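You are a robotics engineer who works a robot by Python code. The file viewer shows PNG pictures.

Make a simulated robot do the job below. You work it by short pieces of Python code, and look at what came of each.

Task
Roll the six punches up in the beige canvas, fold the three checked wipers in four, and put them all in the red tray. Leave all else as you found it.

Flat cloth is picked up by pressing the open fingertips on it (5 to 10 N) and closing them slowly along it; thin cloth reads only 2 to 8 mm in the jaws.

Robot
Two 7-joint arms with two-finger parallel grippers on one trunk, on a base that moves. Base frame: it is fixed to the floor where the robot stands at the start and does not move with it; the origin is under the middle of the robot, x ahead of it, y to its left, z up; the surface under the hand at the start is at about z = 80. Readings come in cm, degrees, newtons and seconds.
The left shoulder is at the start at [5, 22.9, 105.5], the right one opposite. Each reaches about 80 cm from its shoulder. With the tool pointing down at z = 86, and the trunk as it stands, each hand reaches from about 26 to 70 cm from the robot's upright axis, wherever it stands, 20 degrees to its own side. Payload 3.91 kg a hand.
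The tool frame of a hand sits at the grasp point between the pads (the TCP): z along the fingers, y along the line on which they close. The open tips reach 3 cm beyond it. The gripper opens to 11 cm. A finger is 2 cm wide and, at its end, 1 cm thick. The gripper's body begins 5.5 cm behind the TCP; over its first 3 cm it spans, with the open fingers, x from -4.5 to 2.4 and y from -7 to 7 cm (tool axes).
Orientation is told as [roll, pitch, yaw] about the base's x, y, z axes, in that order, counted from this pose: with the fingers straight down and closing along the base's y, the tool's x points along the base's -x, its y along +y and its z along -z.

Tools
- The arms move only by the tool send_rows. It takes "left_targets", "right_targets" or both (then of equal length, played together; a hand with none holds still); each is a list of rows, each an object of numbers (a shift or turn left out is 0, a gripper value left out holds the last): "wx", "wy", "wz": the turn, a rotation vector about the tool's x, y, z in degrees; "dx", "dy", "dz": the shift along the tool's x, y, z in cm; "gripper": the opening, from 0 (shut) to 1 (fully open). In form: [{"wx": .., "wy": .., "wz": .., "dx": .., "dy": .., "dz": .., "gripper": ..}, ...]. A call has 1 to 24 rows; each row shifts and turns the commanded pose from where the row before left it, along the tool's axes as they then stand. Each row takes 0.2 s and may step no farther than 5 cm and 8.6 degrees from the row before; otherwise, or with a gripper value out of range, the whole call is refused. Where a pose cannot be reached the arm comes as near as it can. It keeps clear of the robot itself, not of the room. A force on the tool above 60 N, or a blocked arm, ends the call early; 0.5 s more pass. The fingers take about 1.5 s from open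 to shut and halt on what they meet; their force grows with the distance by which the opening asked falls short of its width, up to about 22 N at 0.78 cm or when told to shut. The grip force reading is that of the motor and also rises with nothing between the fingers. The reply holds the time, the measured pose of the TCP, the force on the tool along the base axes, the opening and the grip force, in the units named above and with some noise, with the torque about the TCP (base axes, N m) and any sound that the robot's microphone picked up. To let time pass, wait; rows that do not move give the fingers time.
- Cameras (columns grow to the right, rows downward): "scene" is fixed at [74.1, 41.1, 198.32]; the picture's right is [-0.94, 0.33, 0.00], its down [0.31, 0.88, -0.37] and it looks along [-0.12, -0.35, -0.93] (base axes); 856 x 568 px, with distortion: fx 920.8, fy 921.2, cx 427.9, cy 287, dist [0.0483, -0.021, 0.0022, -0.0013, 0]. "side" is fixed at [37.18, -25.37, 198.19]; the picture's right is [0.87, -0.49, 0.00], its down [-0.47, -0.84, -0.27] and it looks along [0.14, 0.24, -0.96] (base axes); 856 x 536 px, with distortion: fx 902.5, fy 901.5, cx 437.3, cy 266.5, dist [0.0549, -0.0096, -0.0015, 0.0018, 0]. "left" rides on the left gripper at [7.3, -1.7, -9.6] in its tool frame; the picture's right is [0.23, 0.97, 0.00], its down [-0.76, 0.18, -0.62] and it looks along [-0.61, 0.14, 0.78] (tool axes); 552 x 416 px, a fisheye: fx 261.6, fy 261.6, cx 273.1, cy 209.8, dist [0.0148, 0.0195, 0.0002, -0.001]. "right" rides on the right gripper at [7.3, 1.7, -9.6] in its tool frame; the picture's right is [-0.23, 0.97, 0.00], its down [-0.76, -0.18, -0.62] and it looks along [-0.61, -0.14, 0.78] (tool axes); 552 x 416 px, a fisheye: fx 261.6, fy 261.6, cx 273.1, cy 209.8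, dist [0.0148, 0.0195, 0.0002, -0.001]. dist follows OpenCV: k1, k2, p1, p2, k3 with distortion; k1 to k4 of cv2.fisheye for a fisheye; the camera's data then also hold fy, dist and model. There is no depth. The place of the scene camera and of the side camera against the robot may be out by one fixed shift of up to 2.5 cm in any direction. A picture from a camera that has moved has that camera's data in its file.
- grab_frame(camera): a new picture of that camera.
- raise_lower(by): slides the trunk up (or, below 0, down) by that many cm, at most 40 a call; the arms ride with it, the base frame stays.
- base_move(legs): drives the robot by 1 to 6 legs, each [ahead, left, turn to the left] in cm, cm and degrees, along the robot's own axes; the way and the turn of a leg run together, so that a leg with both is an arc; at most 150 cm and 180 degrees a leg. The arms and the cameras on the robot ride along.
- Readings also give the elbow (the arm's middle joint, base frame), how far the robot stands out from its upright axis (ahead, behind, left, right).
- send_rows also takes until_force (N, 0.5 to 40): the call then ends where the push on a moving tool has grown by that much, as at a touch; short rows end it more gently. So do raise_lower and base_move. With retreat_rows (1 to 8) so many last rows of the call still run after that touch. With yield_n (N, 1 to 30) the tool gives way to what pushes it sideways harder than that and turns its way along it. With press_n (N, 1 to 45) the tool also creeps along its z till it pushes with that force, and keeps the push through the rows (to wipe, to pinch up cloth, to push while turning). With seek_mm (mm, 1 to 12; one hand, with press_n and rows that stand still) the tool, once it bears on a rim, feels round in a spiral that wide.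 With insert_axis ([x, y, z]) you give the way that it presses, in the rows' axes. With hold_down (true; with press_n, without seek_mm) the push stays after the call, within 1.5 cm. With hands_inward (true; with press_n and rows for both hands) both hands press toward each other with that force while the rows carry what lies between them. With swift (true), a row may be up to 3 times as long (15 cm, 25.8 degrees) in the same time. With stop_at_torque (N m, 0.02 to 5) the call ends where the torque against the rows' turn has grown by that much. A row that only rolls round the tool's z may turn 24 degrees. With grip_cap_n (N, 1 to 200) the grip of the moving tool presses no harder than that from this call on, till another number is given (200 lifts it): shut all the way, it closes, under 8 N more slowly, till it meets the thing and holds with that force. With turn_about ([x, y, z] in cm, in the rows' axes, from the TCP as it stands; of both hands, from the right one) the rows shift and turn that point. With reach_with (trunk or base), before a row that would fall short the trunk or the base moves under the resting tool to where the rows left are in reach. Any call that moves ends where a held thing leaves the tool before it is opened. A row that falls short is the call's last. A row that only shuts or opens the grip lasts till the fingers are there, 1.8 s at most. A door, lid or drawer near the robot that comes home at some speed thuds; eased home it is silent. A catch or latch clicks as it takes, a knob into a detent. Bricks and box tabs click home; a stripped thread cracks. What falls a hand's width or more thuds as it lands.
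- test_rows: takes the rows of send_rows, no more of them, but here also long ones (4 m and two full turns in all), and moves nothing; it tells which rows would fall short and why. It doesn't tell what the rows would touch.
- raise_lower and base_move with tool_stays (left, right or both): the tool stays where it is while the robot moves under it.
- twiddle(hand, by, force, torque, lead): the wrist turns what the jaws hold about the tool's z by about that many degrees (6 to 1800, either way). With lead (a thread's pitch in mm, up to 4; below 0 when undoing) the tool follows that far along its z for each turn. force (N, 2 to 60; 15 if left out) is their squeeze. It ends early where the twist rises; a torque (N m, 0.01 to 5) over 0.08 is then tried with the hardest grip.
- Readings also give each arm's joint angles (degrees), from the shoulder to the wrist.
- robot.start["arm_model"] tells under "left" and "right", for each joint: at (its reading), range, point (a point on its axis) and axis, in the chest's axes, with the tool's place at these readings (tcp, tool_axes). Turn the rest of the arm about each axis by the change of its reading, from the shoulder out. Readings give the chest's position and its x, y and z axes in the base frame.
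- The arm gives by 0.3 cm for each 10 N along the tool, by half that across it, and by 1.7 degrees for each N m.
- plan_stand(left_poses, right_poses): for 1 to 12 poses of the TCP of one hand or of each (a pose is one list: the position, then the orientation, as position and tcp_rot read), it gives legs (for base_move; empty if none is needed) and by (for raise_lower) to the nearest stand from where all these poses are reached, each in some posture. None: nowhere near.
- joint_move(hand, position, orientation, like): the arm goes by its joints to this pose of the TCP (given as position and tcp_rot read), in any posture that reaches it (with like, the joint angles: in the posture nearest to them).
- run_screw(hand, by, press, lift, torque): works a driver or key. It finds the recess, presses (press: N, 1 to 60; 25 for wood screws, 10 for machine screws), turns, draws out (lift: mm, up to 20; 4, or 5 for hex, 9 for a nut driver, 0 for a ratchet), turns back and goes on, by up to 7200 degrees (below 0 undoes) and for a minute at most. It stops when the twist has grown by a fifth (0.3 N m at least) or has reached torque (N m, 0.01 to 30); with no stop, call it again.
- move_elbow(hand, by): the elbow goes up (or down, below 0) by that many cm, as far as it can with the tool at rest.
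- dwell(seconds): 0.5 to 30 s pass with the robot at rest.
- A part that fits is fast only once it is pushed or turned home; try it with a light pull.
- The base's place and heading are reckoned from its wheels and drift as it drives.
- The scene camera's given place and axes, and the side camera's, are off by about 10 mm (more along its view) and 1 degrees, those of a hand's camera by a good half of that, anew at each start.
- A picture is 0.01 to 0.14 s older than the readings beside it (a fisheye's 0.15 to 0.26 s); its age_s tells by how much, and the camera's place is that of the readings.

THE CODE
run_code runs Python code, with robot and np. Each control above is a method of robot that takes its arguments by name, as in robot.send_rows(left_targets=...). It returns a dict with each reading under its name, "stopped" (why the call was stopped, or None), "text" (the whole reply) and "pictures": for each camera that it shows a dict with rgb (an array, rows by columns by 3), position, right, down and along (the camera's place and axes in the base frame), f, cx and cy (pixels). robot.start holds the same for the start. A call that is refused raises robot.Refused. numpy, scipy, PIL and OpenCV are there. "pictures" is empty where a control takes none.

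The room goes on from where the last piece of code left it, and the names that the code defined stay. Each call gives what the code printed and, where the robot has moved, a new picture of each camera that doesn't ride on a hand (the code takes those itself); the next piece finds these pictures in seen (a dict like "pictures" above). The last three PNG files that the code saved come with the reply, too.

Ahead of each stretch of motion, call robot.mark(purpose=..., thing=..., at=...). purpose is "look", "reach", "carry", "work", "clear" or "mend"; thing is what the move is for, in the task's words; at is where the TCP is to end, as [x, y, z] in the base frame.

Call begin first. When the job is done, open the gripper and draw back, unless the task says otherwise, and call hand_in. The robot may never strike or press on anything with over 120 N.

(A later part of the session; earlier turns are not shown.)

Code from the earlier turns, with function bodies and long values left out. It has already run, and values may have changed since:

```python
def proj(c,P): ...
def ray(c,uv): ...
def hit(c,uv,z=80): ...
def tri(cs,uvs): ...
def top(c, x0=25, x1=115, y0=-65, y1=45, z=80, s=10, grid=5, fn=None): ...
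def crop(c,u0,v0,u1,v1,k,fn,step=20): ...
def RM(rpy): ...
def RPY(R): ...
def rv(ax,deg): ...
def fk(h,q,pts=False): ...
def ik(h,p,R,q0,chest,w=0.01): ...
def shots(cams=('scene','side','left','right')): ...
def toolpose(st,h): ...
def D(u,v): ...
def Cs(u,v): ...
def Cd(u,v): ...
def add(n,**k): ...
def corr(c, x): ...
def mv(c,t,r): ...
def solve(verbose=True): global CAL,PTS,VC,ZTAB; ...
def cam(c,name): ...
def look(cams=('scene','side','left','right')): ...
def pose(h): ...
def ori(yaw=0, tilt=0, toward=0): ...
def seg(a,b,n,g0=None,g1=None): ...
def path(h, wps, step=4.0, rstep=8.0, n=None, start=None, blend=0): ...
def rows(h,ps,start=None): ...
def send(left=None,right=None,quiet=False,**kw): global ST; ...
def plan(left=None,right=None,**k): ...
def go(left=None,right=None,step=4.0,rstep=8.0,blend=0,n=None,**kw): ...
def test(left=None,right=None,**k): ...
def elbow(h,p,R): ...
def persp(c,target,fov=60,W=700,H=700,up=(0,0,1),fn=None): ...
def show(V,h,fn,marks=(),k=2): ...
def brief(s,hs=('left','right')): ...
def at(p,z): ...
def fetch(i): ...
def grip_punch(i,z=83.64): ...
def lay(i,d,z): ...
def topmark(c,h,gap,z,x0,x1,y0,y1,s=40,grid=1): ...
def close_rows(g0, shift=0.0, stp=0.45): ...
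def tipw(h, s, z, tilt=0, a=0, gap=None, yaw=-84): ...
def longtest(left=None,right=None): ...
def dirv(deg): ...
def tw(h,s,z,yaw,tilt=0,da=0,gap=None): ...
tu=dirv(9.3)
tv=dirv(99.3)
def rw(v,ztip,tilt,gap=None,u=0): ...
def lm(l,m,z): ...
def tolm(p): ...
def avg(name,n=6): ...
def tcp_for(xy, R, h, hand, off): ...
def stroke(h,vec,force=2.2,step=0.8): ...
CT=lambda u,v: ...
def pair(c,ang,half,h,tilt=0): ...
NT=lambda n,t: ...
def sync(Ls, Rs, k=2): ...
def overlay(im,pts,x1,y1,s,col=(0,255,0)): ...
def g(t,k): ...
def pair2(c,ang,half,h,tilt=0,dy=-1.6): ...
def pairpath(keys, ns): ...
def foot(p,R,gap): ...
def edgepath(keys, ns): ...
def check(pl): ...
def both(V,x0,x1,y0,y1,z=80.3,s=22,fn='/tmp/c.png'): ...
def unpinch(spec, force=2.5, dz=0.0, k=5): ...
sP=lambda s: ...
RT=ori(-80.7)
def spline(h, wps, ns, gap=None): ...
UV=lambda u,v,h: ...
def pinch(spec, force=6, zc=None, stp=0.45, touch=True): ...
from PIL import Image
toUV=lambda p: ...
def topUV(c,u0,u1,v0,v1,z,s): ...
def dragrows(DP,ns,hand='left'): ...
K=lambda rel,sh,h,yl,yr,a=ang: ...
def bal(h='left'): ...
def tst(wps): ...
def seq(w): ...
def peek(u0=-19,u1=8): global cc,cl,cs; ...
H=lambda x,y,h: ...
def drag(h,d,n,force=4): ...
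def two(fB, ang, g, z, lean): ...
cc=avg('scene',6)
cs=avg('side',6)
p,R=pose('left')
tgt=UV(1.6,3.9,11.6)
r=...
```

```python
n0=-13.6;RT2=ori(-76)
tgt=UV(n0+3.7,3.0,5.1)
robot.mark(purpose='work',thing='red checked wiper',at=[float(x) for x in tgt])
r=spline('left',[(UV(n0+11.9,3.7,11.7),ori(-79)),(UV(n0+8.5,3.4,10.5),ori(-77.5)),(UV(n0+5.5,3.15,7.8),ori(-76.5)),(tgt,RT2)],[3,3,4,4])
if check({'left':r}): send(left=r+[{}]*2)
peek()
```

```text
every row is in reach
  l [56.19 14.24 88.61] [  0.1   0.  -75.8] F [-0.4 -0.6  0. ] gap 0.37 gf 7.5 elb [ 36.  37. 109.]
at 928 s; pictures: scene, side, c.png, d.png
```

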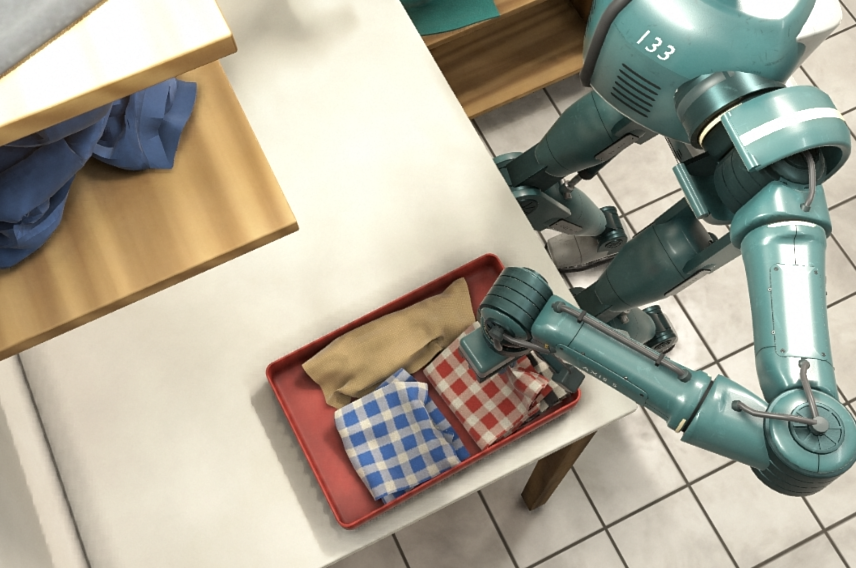

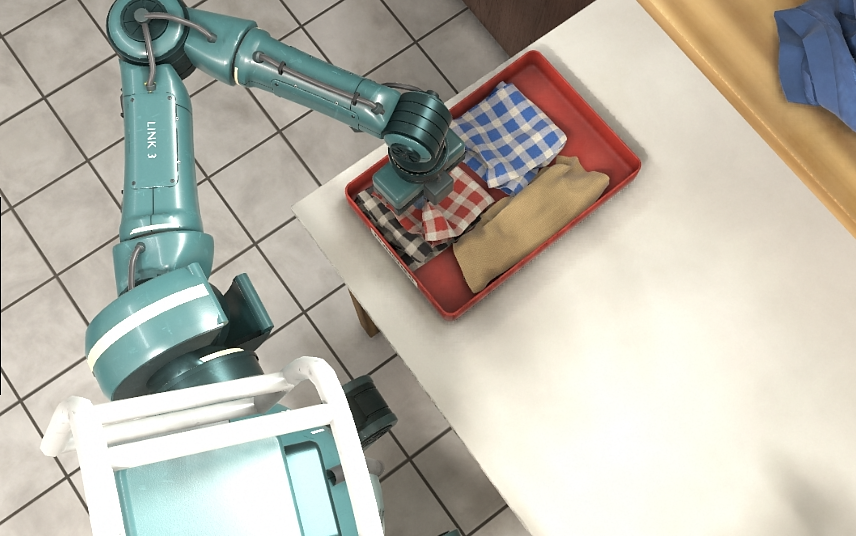

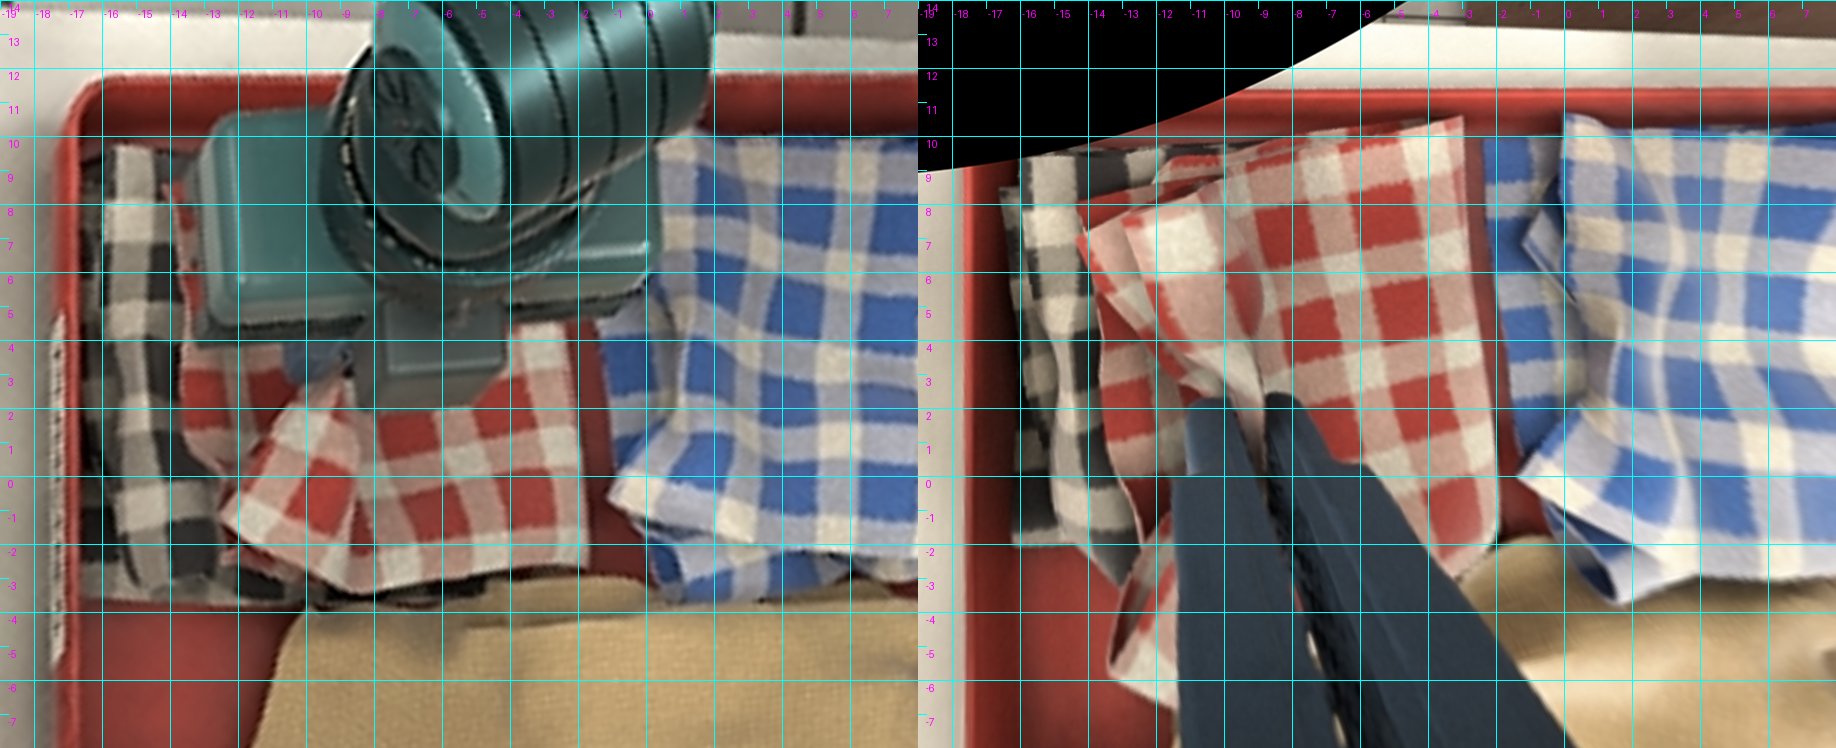

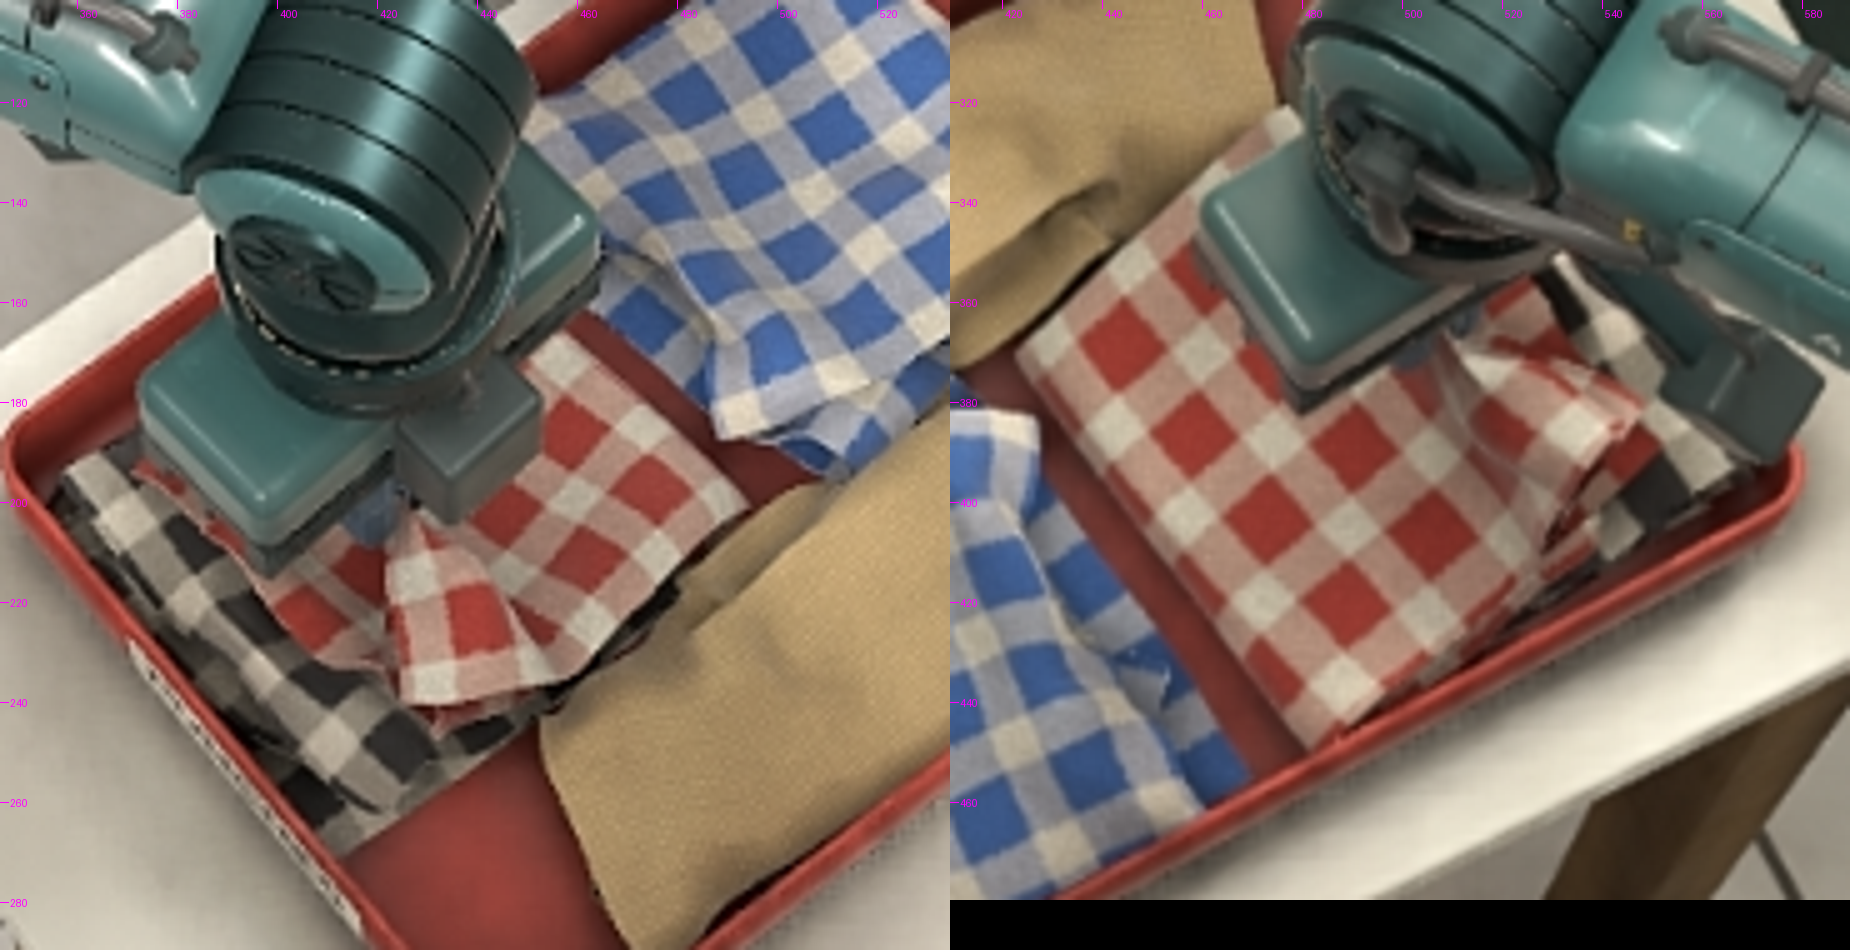

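```python
tgt=UV(n0+4.1,3.1,0.9)
robot.mark(purpose='work',thing='red checked wiper',at=[float(x) for x in tgt])
r=spline('left',[(UV(n0+3.6,3.05,3.2),RT2),(tgt,RT2)],[3,5])
send(left=r,until_force=2.5)
cl=avg('left',3);crop(cl,100,0,480,300,3,'/tmp/d.png')
```

```text
l [56.52 14.39 84.74] [  0.1   0.  -75.8] F [-0.3 -0.4  2.1] gap 0.37 gf 8.0 elb [ 37.  36. 108.]
  ! stopped in row 8 (left hand): the force on the tool changed by as much as was asked; the commanded pose now lies on the row's line, as far along as the tool got ["stopped in row 8 (left hand): the force on the tool changed by as much as was asked; the commanded pose now lies on the row's line, as far along as the tool got"]
at 931 s; pictures: scene, side, d.png
```

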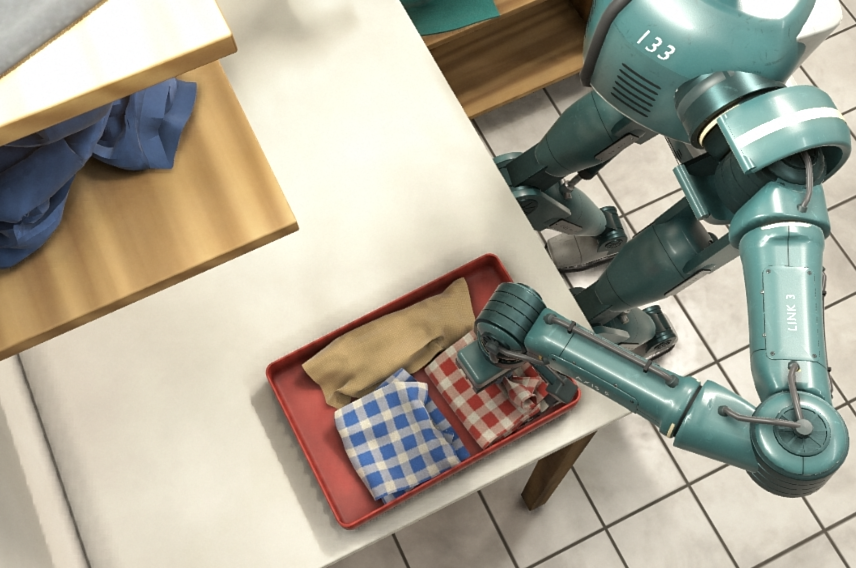

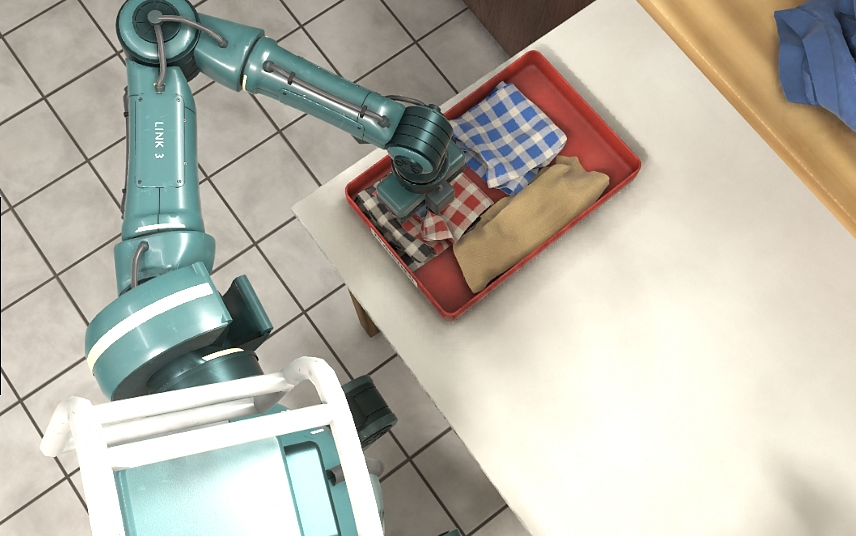

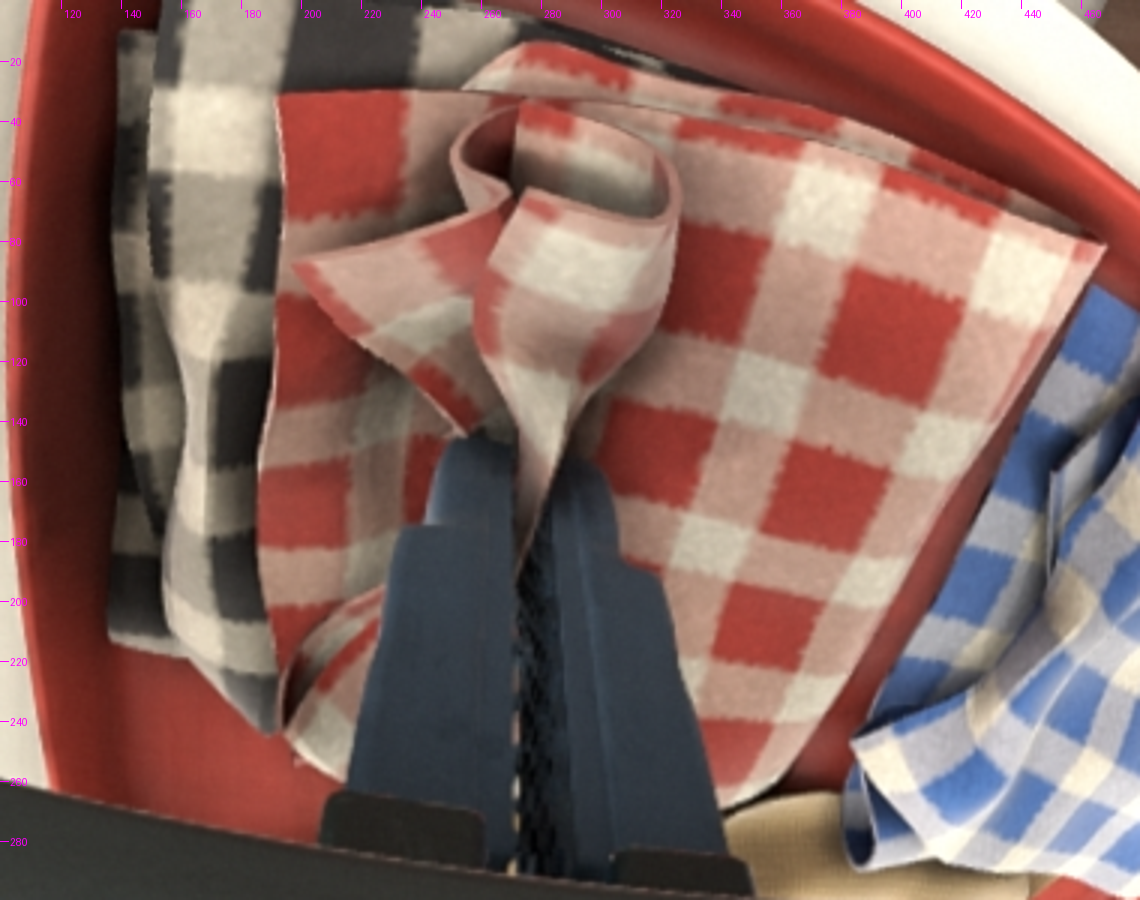

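```python
robot.mark(purpose='clear',thing='red checked wiper',at=[float(x) for x in pose('left')[0]-1.9*dirv(14)])
unpinch({'left':(4.2,-1.9*dirv(14))},force=3,k=7)
cl=avg('left',3);crop(cl,100,0,480,300,3,'/tmp/d.png')
V=look();a=topUV(V['side'],-19,6,-8,14,82.6,36);b=topUV(V['scene'],-19,6,-8,14,82.6,36)
Image.fromarray(np.hstack([a,b])).save('/tmp/c.png')
```

```text
l [54.75 13.97 84.24] [  0.3   0.  -75.8] F [ 1.1 -0.5  2.4] gap 4.14 gf 0.1 elb [ 36.  37. 108.]
at 933 s; pictures: scene, side, d.png, c.png
```

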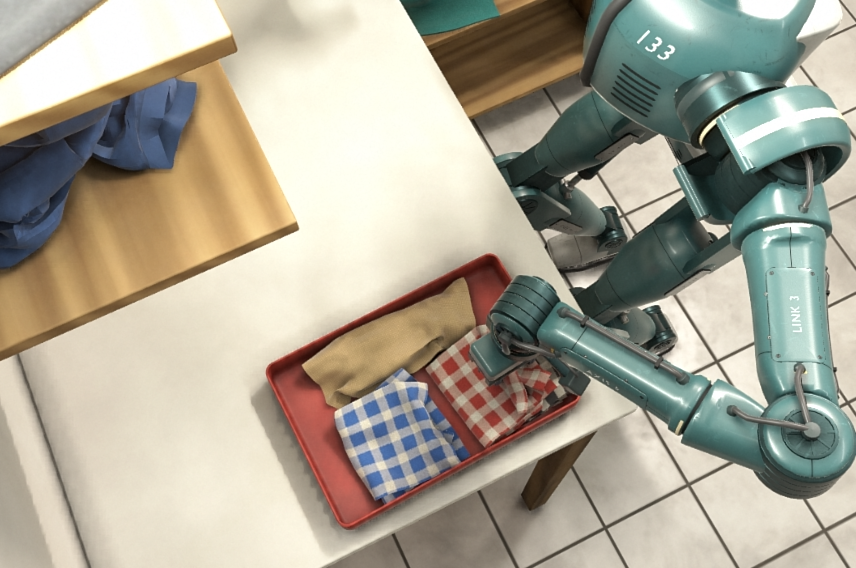

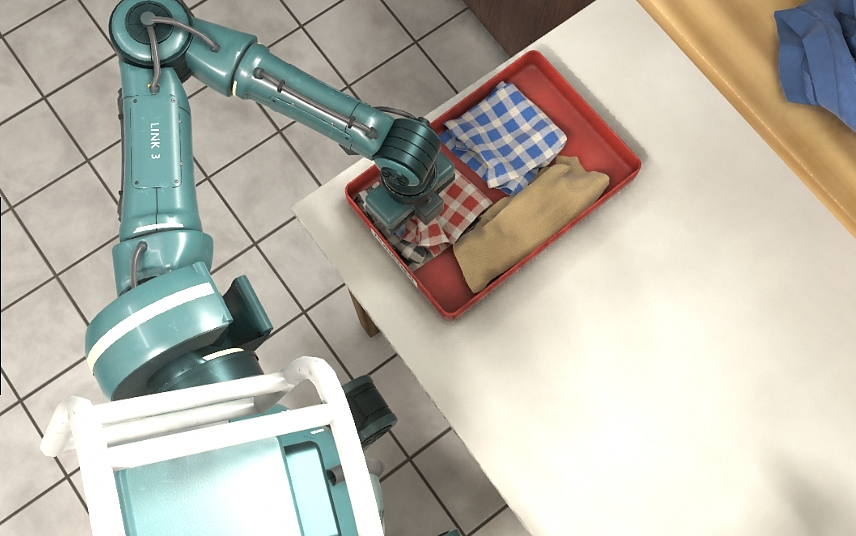

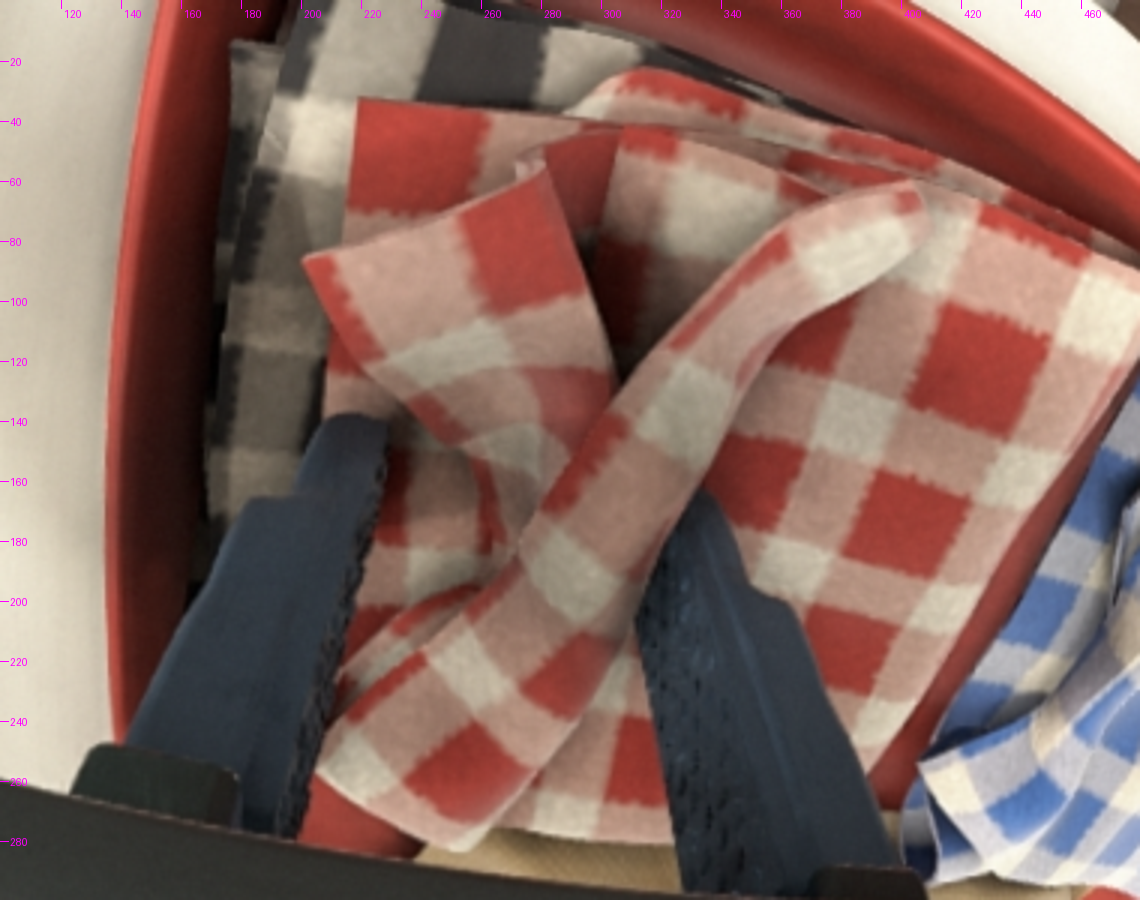

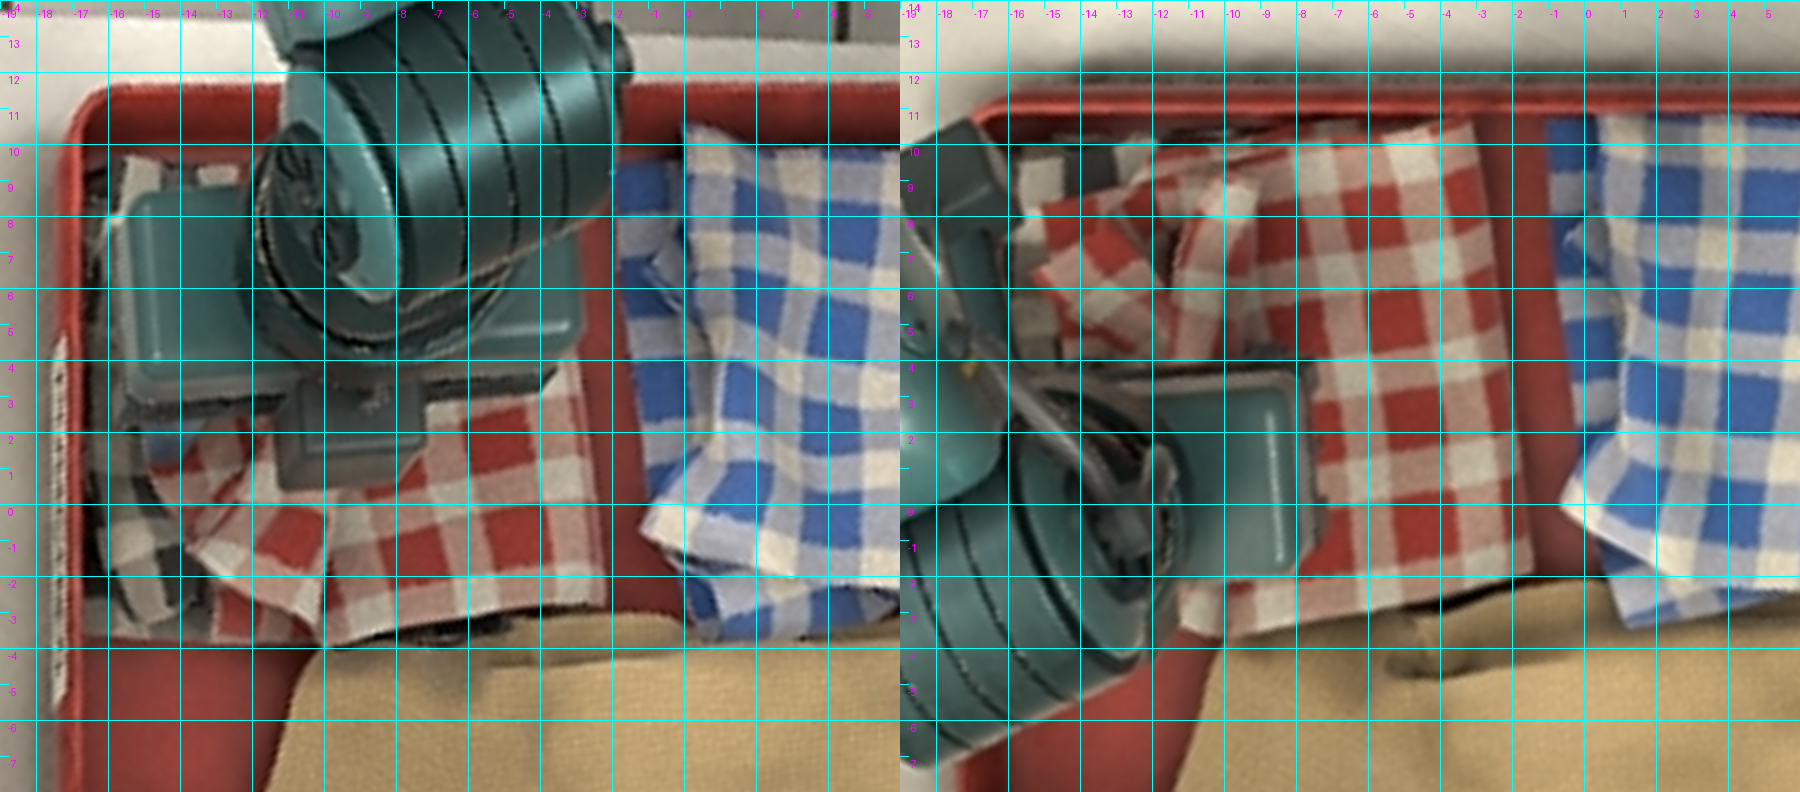

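```python
peek()
from PIL import Image
r=robot.grab_frame(camera='left')
im=r['pictures']['left']['rgb']
Image.fromarray(im).resize((1104,832),Image.LANCZOS).save('/tmp/e.png')
print(r['text'][:1500])
```

```text
taken
at 933 s; pictures: c.png, d.png, e.png
```

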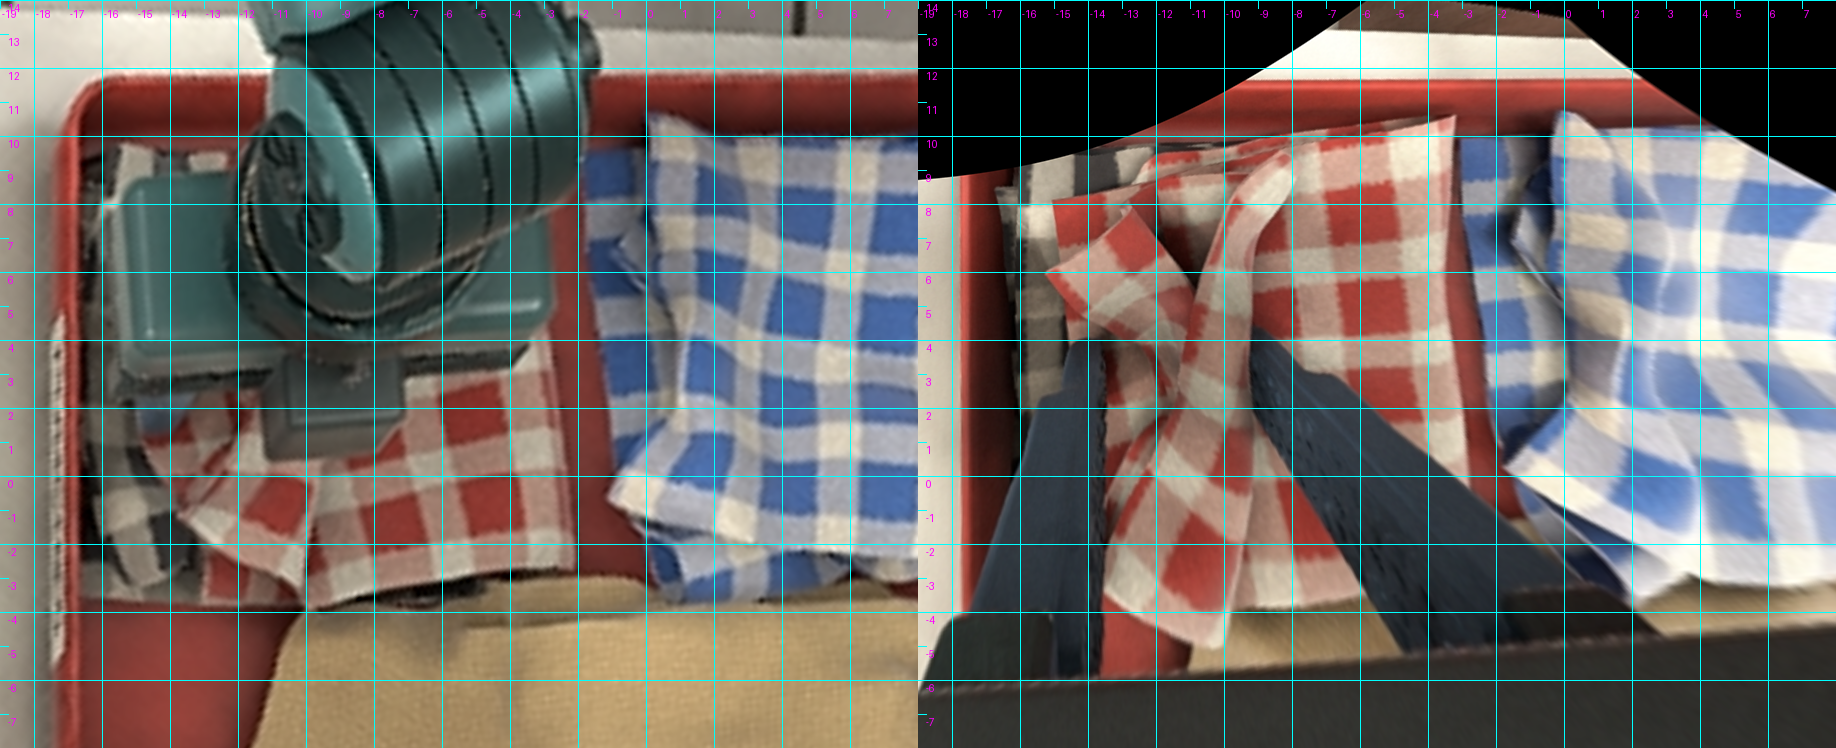

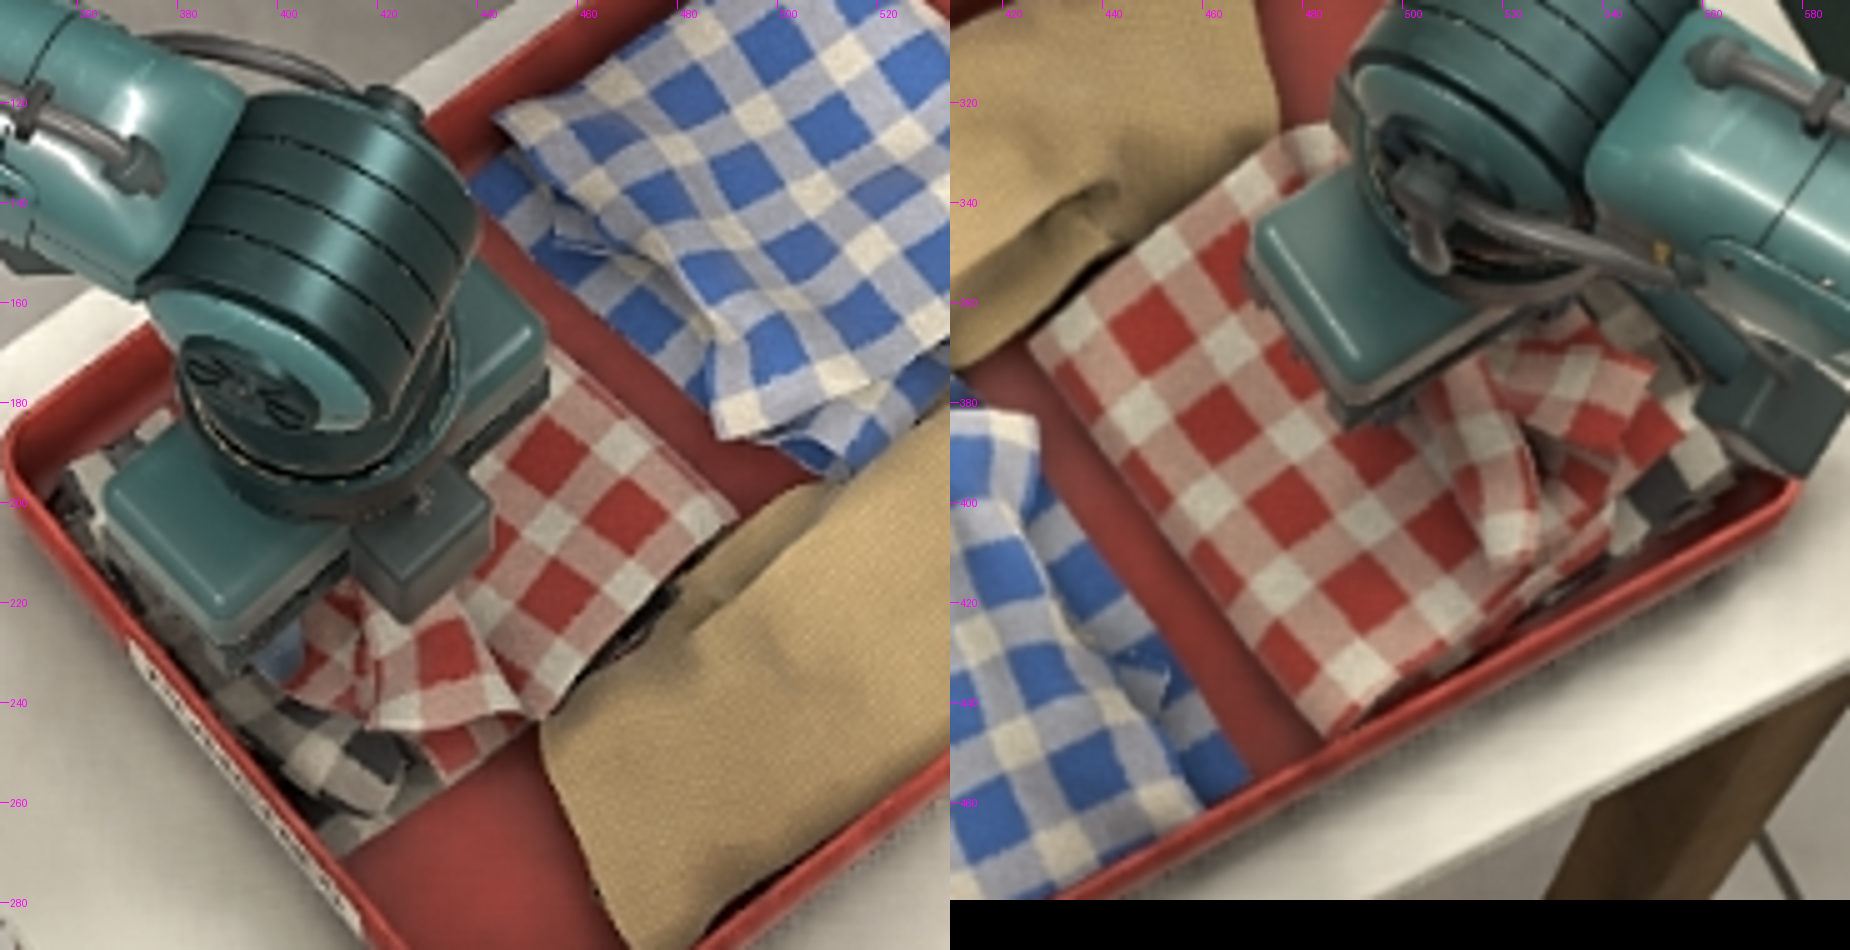

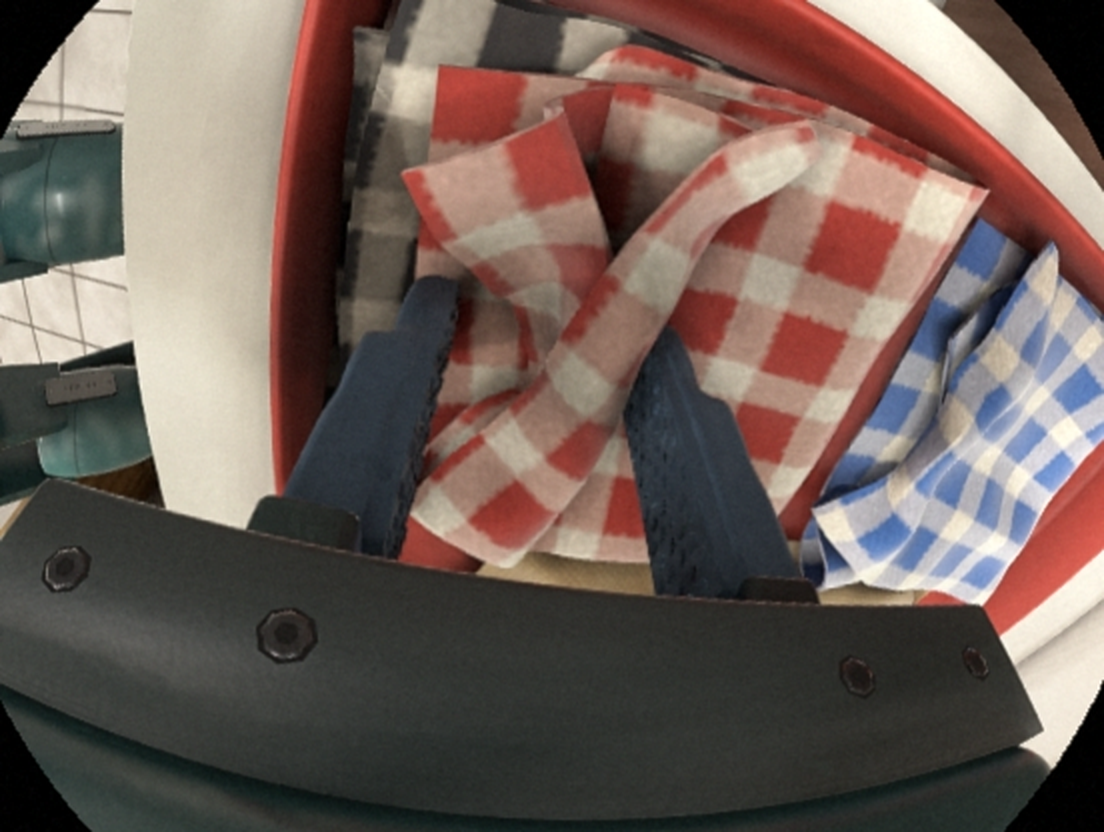

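```python
p,R=pose('left');print(p,toUV(p))
P=lambda du,dv,dz:p+du*tu+dv*tv+np.array([0,0,dz])
way=[(P(0,0.1,0.55),R,4.14),(P(-0.35,0.9,0.7),R,3.7),(P(-0.8,1.7,0.7),R,3.1),(P(-1.35,2.3,0.65),R,2.5),(P(-1.9,2.7,0.6),R,2.0),(P(-2.3,2.9,0.5),R,1.7)]
rr=rows('left',way)
check({'left':rr})
robot.mark(purpose='work',thing='red checked wiper',at=[float(x) for x in way[-1][0]])
send(left=rr)
peek()
r=robot.grab_frame(camera='left')
Image.fromarray(r['pictures']['left']['rgb']).resize((1104,832),Image.LANCZOS).save('/tmp/e.png')
```

```text
[54.75 13.97 84.24] [-11.4   3. ]
every row is in reach
  l [52.01 16.46 84.61] [  0.   -0.2 -75.8] F [ 0.9 -0.6  1.2] gap 1.66 gf 0.0 elb [ 32.  38. 107.]
at 934 s; pictures: scene, side, c.png, d.png, e.png
```

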